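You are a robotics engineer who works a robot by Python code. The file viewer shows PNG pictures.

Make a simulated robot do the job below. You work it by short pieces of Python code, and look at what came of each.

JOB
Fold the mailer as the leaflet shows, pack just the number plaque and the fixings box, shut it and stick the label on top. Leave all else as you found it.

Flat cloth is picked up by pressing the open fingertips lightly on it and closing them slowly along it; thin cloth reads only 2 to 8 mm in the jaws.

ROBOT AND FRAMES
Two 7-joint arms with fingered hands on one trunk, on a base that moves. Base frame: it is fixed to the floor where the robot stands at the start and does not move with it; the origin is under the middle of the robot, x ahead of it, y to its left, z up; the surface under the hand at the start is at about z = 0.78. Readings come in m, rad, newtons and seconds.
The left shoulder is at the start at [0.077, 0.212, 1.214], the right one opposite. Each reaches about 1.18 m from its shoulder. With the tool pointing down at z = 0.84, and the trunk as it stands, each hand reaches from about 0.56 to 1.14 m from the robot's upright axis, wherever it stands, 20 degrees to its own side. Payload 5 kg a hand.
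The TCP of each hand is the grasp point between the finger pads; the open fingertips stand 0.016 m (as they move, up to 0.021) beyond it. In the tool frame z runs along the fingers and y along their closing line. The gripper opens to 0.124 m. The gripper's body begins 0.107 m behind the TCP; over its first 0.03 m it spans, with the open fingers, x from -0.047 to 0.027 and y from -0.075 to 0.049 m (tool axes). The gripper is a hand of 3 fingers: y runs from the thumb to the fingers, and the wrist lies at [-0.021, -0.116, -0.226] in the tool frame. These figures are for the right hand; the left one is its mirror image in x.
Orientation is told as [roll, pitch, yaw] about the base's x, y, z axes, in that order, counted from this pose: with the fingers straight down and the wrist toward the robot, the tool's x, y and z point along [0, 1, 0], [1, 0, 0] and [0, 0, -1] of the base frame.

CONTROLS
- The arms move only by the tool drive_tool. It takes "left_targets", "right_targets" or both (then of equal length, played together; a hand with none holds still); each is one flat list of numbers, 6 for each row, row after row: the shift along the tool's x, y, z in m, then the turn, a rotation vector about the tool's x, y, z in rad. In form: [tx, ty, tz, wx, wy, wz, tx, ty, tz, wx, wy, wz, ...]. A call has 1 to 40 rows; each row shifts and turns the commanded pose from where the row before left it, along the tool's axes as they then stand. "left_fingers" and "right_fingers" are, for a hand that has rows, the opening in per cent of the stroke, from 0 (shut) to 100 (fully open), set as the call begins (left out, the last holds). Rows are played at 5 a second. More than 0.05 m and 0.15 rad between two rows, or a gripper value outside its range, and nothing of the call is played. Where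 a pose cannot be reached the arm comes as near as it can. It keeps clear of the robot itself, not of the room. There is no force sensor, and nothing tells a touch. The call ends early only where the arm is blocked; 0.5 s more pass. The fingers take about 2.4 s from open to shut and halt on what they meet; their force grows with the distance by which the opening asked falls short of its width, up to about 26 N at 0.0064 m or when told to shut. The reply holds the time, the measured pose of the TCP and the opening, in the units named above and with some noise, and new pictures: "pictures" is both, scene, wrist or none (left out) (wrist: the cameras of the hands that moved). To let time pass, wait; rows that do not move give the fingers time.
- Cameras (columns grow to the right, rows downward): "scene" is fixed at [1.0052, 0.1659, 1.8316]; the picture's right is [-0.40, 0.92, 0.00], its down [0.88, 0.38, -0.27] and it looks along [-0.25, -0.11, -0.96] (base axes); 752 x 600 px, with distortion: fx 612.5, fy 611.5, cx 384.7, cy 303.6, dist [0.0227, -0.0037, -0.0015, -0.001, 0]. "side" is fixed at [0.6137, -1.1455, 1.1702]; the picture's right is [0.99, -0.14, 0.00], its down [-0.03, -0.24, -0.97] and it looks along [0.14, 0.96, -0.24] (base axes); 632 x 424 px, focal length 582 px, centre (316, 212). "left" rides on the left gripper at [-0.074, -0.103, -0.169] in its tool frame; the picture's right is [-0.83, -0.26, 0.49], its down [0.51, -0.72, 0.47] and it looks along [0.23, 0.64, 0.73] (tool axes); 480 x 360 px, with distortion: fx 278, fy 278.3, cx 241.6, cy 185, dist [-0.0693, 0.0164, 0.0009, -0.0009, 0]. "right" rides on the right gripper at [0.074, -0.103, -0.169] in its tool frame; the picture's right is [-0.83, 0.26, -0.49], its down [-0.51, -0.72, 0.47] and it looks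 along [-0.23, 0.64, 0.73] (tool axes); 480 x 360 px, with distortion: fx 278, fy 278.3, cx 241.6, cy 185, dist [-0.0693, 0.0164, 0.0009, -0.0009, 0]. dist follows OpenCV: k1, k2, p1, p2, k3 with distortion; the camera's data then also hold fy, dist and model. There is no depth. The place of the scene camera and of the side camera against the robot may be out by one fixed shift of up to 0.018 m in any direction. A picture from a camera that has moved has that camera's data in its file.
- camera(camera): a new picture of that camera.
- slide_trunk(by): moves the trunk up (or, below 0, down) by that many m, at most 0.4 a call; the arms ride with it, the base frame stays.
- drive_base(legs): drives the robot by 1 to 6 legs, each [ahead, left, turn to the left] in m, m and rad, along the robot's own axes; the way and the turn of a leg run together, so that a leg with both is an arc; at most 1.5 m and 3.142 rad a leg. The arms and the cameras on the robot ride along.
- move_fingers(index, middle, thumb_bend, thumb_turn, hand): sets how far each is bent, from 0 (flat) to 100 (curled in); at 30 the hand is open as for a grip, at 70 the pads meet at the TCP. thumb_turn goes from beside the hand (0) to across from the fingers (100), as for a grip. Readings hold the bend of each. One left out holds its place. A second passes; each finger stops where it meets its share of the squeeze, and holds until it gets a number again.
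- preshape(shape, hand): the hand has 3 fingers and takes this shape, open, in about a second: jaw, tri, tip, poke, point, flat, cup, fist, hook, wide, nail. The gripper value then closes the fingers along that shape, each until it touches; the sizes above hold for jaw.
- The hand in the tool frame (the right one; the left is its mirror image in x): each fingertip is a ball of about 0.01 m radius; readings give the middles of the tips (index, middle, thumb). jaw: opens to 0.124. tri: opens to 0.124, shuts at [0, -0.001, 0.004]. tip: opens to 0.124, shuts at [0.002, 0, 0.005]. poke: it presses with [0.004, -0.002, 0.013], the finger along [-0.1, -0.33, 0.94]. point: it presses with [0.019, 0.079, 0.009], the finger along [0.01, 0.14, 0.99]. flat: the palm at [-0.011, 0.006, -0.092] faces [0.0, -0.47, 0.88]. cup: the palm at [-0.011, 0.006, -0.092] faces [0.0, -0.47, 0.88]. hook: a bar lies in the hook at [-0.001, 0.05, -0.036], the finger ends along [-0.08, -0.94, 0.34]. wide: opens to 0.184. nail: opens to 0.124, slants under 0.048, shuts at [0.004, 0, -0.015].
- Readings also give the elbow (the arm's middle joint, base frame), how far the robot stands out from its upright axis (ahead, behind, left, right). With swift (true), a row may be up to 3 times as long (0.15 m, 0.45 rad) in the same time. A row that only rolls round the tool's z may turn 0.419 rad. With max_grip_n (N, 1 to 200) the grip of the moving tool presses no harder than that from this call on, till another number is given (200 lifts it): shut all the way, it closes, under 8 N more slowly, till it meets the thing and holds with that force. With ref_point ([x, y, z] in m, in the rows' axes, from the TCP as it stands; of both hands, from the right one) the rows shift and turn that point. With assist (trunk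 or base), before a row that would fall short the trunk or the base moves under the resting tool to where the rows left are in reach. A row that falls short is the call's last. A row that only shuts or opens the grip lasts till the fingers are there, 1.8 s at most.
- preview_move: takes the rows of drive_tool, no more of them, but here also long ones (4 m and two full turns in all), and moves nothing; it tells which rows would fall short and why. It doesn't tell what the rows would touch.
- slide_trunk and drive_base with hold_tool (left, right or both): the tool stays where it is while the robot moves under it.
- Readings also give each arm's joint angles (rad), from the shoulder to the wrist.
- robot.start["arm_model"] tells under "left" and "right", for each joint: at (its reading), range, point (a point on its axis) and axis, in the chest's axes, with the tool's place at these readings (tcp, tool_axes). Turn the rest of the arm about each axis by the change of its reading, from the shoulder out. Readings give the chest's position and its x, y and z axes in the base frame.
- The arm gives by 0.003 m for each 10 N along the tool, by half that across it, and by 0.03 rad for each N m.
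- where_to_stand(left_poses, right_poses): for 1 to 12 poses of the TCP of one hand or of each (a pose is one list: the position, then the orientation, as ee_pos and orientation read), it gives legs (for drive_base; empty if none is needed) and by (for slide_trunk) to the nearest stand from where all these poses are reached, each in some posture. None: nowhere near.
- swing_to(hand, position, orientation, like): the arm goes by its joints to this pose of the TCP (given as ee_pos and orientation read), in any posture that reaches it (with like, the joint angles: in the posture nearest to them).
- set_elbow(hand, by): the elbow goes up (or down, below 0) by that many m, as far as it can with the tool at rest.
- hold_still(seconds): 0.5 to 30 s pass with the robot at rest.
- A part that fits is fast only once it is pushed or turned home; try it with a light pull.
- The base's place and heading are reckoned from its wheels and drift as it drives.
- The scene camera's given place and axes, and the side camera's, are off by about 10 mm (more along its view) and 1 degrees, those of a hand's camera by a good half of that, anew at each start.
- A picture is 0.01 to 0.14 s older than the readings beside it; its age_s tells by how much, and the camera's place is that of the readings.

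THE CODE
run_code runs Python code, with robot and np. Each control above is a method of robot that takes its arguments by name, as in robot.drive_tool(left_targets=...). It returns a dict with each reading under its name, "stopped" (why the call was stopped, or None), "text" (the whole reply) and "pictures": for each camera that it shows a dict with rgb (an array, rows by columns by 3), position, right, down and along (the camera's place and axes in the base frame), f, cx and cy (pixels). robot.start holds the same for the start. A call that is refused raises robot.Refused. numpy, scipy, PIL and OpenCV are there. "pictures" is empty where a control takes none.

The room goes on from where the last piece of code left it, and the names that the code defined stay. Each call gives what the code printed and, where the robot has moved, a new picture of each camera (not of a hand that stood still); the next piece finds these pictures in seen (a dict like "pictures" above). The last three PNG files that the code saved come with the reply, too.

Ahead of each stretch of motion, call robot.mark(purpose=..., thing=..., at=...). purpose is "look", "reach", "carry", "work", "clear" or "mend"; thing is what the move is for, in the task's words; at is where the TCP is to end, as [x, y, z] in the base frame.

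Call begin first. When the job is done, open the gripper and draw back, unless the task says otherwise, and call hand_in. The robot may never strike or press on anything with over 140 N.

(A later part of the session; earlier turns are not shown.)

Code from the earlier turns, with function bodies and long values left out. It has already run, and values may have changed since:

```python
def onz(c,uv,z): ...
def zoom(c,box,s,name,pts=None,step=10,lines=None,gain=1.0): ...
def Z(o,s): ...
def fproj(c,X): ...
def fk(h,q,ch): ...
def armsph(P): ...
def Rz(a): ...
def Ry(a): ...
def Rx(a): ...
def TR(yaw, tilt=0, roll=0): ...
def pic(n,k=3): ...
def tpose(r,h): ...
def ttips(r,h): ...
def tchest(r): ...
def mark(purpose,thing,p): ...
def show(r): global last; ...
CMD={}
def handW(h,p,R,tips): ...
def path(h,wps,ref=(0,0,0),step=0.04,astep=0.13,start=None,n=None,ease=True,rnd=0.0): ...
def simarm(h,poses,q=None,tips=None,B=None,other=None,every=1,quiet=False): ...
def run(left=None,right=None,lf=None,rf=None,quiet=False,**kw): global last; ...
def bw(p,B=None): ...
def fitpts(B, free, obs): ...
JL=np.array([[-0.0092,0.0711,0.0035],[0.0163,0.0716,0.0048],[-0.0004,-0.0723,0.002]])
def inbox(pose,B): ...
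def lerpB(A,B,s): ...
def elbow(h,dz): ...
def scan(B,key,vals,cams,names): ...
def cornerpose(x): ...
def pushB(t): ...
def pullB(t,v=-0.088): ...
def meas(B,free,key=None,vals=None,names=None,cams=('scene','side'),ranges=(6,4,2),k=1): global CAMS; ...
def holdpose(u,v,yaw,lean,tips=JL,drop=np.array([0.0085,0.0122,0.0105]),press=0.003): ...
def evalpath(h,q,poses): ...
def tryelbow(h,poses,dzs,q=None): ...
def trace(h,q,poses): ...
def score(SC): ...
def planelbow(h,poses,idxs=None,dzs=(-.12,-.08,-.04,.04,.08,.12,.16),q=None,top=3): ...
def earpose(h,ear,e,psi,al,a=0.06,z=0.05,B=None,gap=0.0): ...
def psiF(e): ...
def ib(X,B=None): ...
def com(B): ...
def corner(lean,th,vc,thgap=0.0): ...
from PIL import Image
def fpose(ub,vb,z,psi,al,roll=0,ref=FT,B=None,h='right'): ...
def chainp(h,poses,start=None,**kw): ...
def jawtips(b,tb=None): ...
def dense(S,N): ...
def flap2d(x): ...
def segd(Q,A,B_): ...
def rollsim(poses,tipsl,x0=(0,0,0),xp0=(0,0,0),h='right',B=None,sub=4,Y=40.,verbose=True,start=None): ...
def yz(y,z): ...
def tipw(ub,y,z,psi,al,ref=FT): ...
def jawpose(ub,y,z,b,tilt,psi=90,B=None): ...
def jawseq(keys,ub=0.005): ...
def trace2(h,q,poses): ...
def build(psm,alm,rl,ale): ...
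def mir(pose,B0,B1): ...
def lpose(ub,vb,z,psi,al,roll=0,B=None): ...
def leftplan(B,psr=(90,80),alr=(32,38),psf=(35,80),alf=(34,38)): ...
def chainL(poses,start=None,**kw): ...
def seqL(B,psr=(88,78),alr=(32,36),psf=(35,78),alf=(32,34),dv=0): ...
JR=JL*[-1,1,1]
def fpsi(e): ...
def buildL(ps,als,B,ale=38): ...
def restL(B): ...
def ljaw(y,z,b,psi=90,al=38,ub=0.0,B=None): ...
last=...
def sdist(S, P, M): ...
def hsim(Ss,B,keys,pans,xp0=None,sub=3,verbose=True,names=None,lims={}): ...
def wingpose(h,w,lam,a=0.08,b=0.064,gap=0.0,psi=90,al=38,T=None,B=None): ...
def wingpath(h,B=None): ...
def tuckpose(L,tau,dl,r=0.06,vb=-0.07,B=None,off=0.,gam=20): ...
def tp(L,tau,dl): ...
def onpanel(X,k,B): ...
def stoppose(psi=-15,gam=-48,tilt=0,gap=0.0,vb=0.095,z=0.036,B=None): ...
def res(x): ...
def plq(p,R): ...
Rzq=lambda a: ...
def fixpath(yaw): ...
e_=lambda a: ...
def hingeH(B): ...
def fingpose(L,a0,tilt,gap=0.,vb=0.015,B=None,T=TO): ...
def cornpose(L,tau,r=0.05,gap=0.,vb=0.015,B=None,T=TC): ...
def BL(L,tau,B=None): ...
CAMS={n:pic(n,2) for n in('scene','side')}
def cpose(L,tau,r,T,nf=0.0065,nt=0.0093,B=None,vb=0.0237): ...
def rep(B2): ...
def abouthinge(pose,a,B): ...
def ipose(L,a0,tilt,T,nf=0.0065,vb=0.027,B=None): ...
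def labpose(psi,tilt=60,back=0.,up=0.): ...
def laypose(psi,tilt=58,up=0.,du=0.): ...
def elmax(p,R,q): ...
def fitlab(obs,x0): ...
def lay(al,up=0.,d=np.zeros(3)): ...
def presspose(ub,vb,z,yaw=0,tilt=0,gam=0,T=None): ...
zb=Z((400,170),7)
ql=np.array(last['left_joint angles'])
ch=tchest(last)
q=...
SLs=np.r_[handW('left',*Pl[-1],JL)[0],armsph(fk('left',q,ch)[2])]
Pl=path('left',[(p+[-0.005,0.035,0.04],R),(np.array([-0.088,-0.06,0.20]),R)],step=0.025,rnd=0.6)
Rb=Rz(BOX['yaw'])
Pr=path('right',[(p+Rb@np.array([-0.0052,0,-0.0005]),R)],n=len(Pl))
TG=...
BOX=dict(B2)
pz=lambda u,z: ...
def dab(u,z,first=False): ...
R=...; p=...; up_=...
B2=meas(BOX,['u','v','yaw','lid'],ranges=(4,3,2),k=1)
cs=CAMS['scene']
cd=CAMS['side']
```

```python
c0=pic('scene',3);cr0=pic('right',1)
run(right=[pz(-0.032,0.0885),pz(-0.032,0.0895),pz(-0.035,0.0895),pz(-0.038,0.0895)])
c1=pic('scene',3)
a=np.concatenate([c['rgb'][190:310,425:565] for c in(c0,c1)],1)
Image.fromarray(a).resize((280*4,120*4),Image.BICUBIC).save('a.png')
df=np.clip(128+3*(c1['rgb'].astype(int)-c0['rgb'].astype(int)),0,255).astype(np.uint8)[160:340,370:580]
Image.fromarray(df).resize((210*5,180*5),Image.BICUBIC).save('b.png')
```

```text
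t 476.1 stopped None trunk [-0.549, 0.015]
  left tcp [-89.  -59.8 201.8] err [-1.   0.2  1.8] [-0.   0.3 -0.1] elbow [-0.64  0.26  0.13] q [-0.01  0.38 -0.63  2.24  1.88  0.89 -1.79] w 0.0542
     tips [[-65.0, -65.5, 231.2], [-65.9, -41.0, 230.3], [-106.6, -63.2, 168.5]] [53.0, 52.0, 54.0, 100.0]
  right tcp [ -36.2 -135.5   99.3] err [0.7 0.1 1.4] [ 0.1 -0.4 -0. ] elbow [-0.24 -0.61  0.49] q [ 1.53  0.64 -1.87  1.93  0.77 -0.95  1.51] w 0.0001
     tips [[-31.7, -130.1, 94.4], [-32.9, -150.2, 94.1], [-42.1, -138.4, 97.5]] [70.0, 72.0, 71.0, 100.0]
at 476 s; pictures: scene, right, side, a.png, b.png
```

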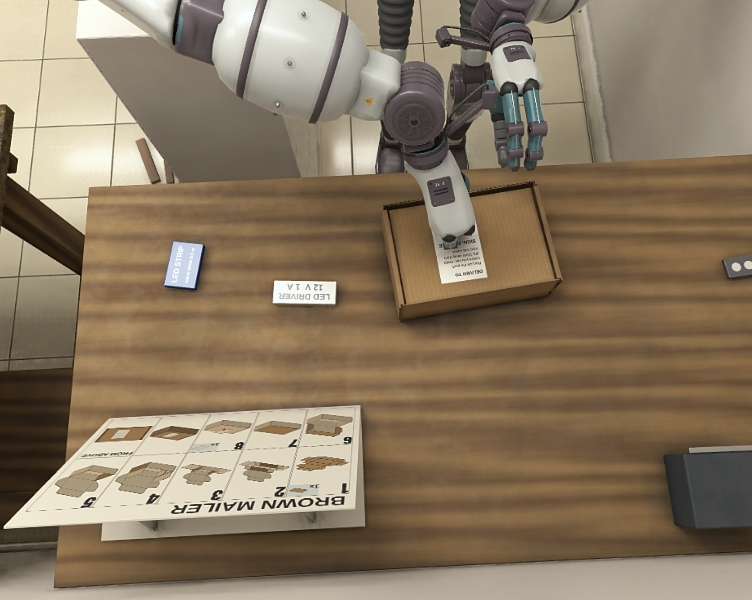

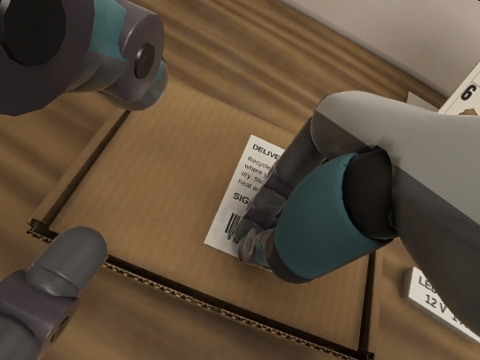

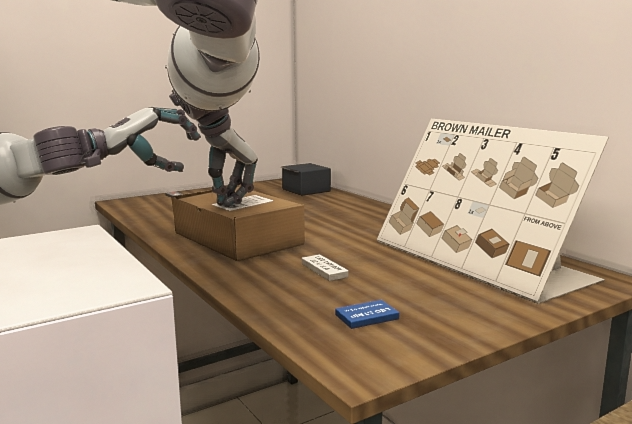

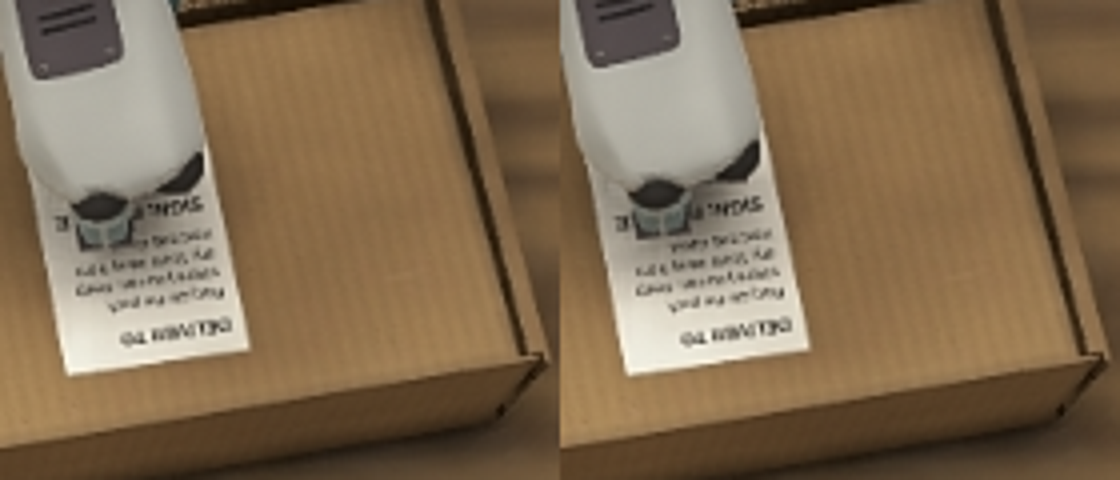

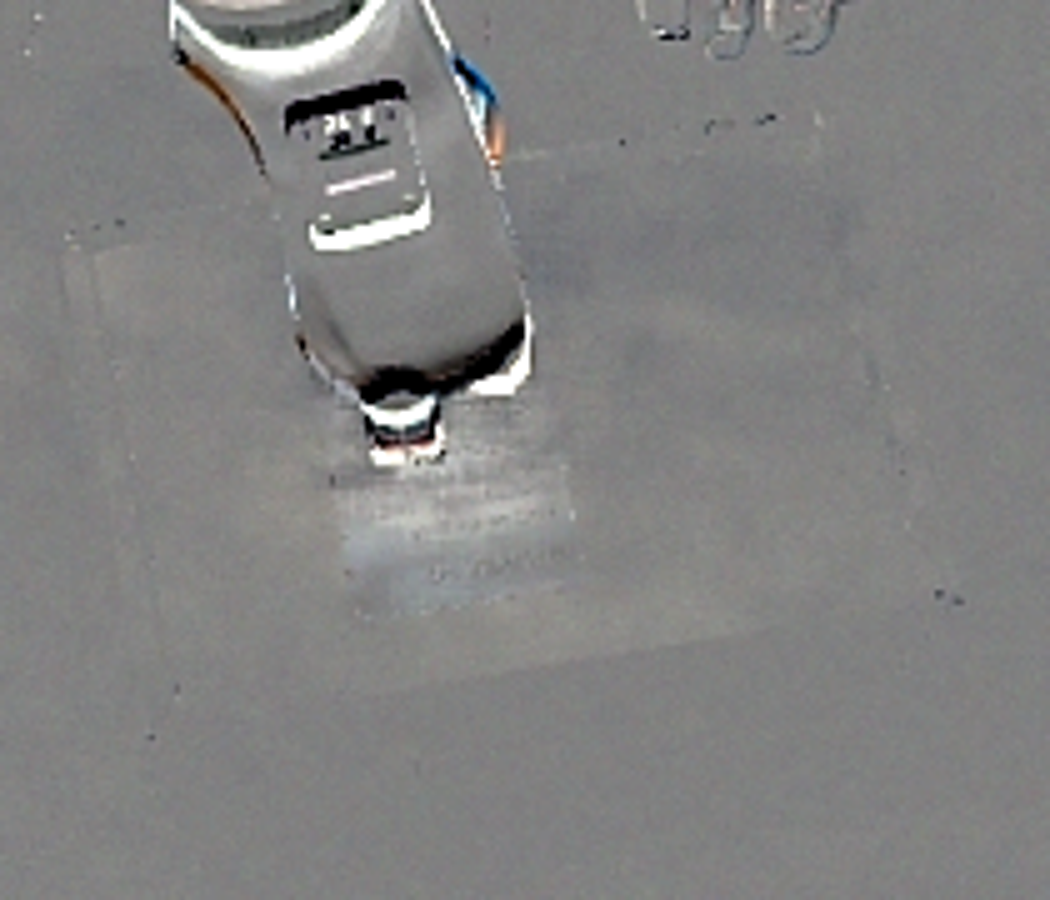

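```python
p,R=CMD['right']
Pr=path('right',[(p+[0,-0.005,0.03],R),(p+[0,-0.08,0.10],R),(np.array([-0.03,-0.37,0.26]),TR(0,0)@Ry(5))],rnd=0.7,step=0.035)
p,R=CMD['left']
Pl=path('left',[(p+[0.0,0.005,0.055],R)],n=len(Pr))
ch=tchest(last);print(elmax(*Pl[-1],np.array(last['left_joint angles'])))
simarm('right',Pr,other=[np.r_[handW('left',a,b,JL)[0]] for a,b in Pl],tips=JR,every=2)
mark('clear','mailer',Pr[-1][0])
run(right=Pr[:2],quiet=True)
run(left=Pl[2:],right=Pr[2:],lf=100,rf=100,max_grip_n=200)
r=robot.hold_still(seconds=2);show(r)
B2=meas(BOX,['u','v','yaw','B','lid','F'],ranges=(4,3,2),k=3);cs=CAMS['scene'];cd=CAMS['side']
zoom(cs,(370,160,580,335),5,'a.png')
zoom(cd,(160,160,320,270),6.5,'c.png',gain=1.3)
s0=robot.start['pictures']['scene']['rgb'];Image.fromarray(((s0.astype(int)+cs['rgb'])//2).astype(np.uint8)).save('b.png')
```

```text
(np.float64(0.3943705770535237), array([-0.629,  0.258,  0.132]), array([ 0.023,  0.384, -0.615,  2.344,  2.003,  0.924, -1.945]))
 0 e0 el[-0.24 -0.61  0.49] lim0.57 arm 251 cab hand 86 table other 18
 2 e0 el[-0.27 -0.65  0.53] lim0.50 arm 272 cab hand 136 table other 74
 4 e0 el[-0.3  -0.68  0.56] lim0.44 arm 290 cab hand 177 table other 129
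 6 e0 el[-0.35 -0.72  0.57] lim0.39 arm 295 cab hand 198 driver other 175
 8 e0 el[-0.39 -0.75  0.58] lim0.35 arm 299 cab hand 224 driver other 220
 9 e0 el[-0.41 -0.76  0.58] lim0.34 arm 300 cab hand 232 driver other 231
t 479.4 stopped None trunk [-0.549, 0.015]
  left tcp [-89.5 -53.8 255.5] err [-1.5  1.2  0.5] [-0.   0.3 -0.1] elbow [-0.63  0.26  0.13] q [ 0.02  0.39 -0.62  2.34  2.    0.93 -1.94] w 0.1226
     tips [[-47.3, -55.9, 314.3], [-48.7, -30.8, 312.7], [-126.1, -60.6, 193.0]] [30.0, 30.0, 30.0, 97.0]
  right tcp [ -32.8 -372.5  260.4] err [-2.8 -2.5  0.4] [-0.1  0.  -0. ] elbow [-0.41 -0.75  0.58] q [ 1.78  1.13 -1.85  2.18  0.84 -1.    1.27] w 0.1225
     tips [[36.3, -363.2, 255.7], [39.3, -388.0, 254.7], [-106.2, -371.4, 258.9]] [31.0, 30.0, 30.0, 97.0]
t 481.4 stopped None trunk [-0.549, 0.015]
  left tcp [-89.8 -54.  255.3] err [-1.8  1.   0.3] [-0.   0.3 -0.1] elbow [-0.63  0.26  0.13] q [ 0.02  0.39 -0.62  2.34  2.    0.93 -1.94] w 0.1226
     tips [[-47.6, -56.1, 314.1], [-49.0, -31.0, 312.5], [-126.4, -60.8, 192.8]] [30.0, 30.0, 30.0, 97.0]
  right tcp [ -32.8 -372.5  260.4] err [-2.8 -2.5  0.4] [-0.1  0.  -0. ] elbow [-0.41 -0.75  0.58] q [ 1.78  1.13 -1.85  2.18  0.85 -1.    1.27] w 0.1225
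     tips [[36.3, -363.2, 255.7], [39.3, -388.0, 254.7], [-106.2, -371.4, 258.9]] [31.0, 30.0, 30.0, 97.0]
fit {'u': np.float64(-0.9), 'v': np.float64(-117.7), 'yaw': np.float64(6.8), 'B': np.float64(90.6), 'lid': np.float64(90.7), 'F': np.float64(87.1)} n [642, 635] med 0.4
at 481 s; pictures: scene, right, left, side, a.png, c.png, b.png
```

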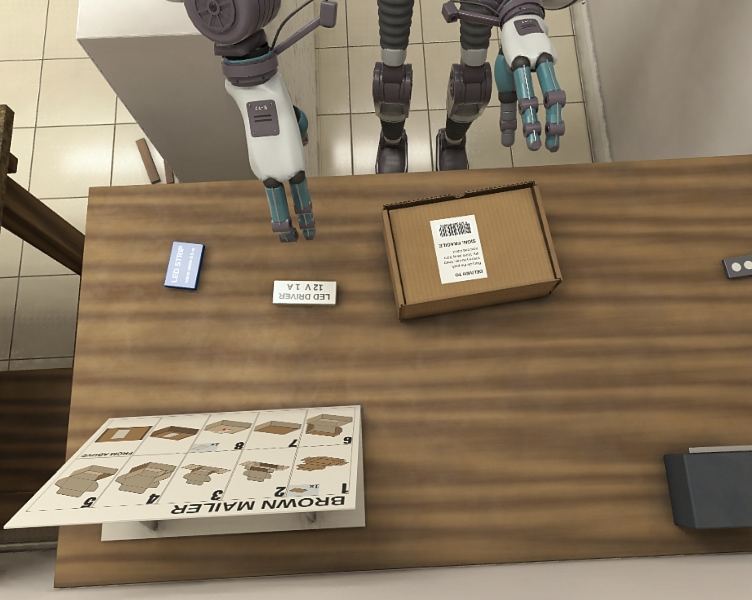

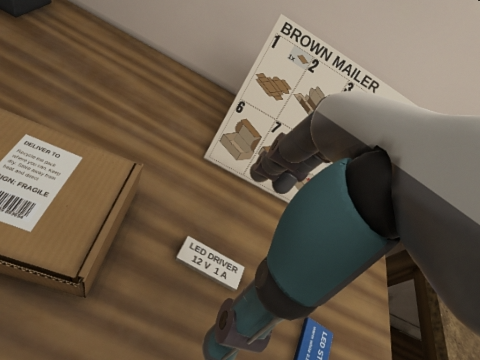

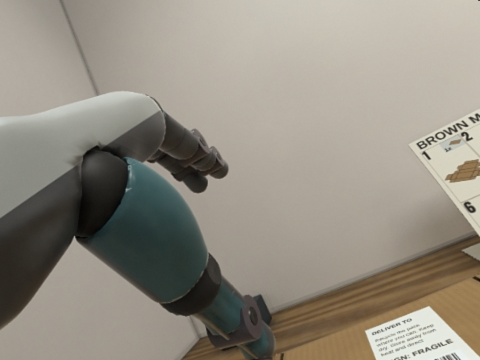

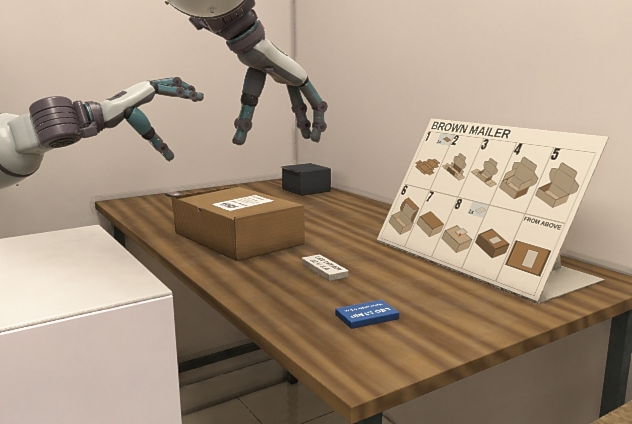

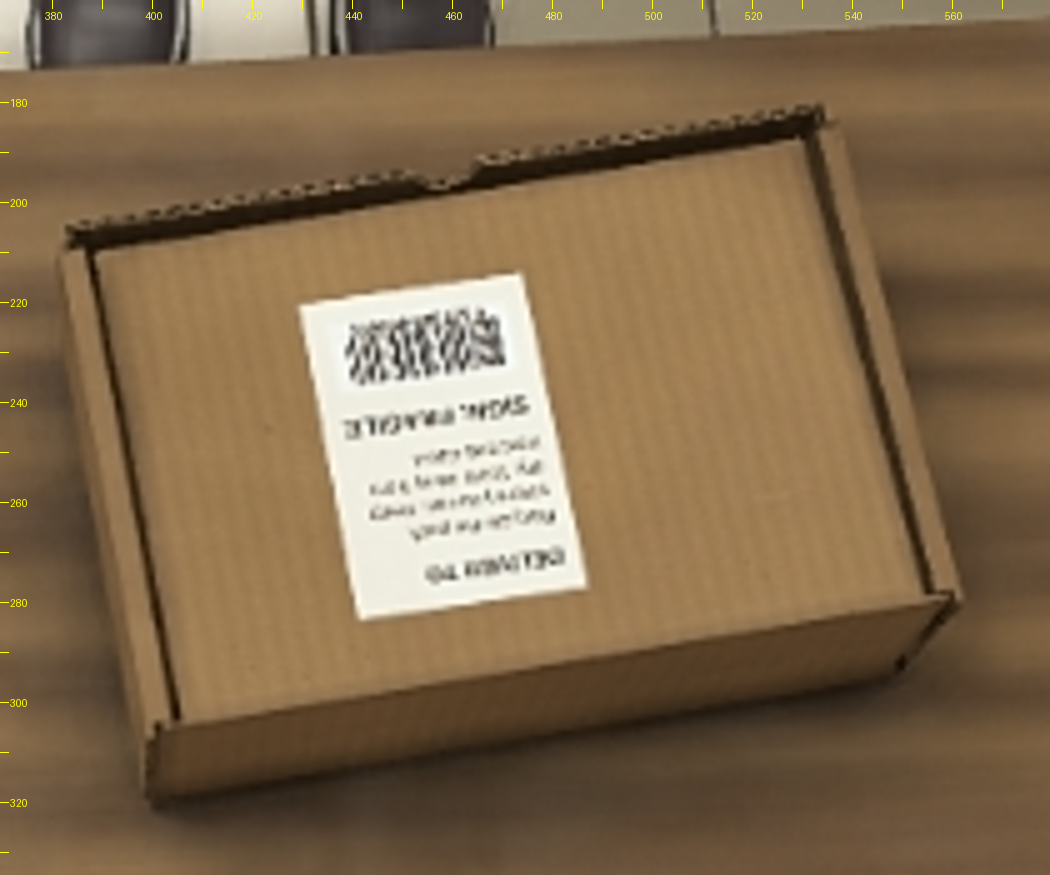

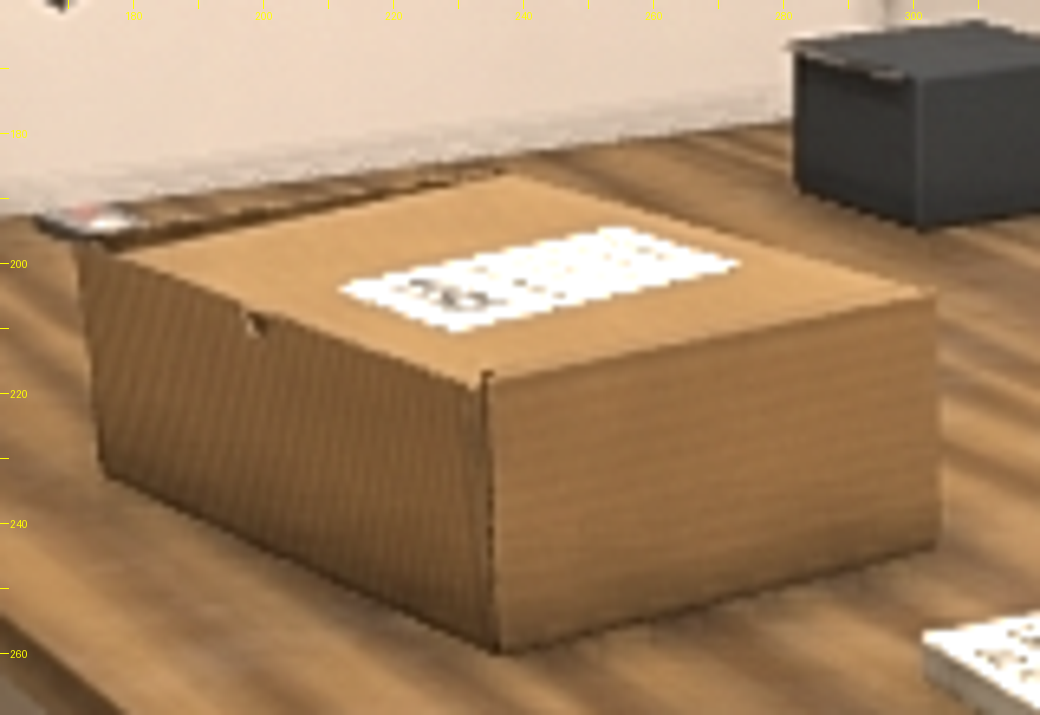

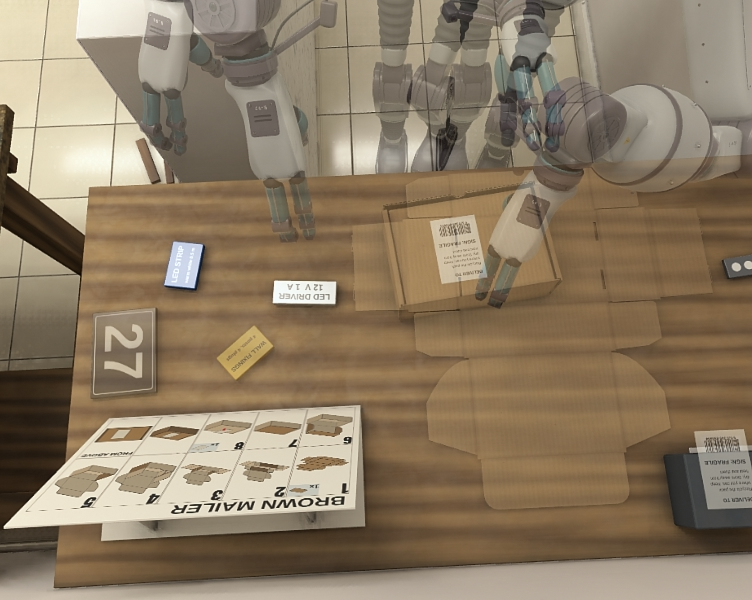

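Request:
hand_in()

```text
Handed in.
```

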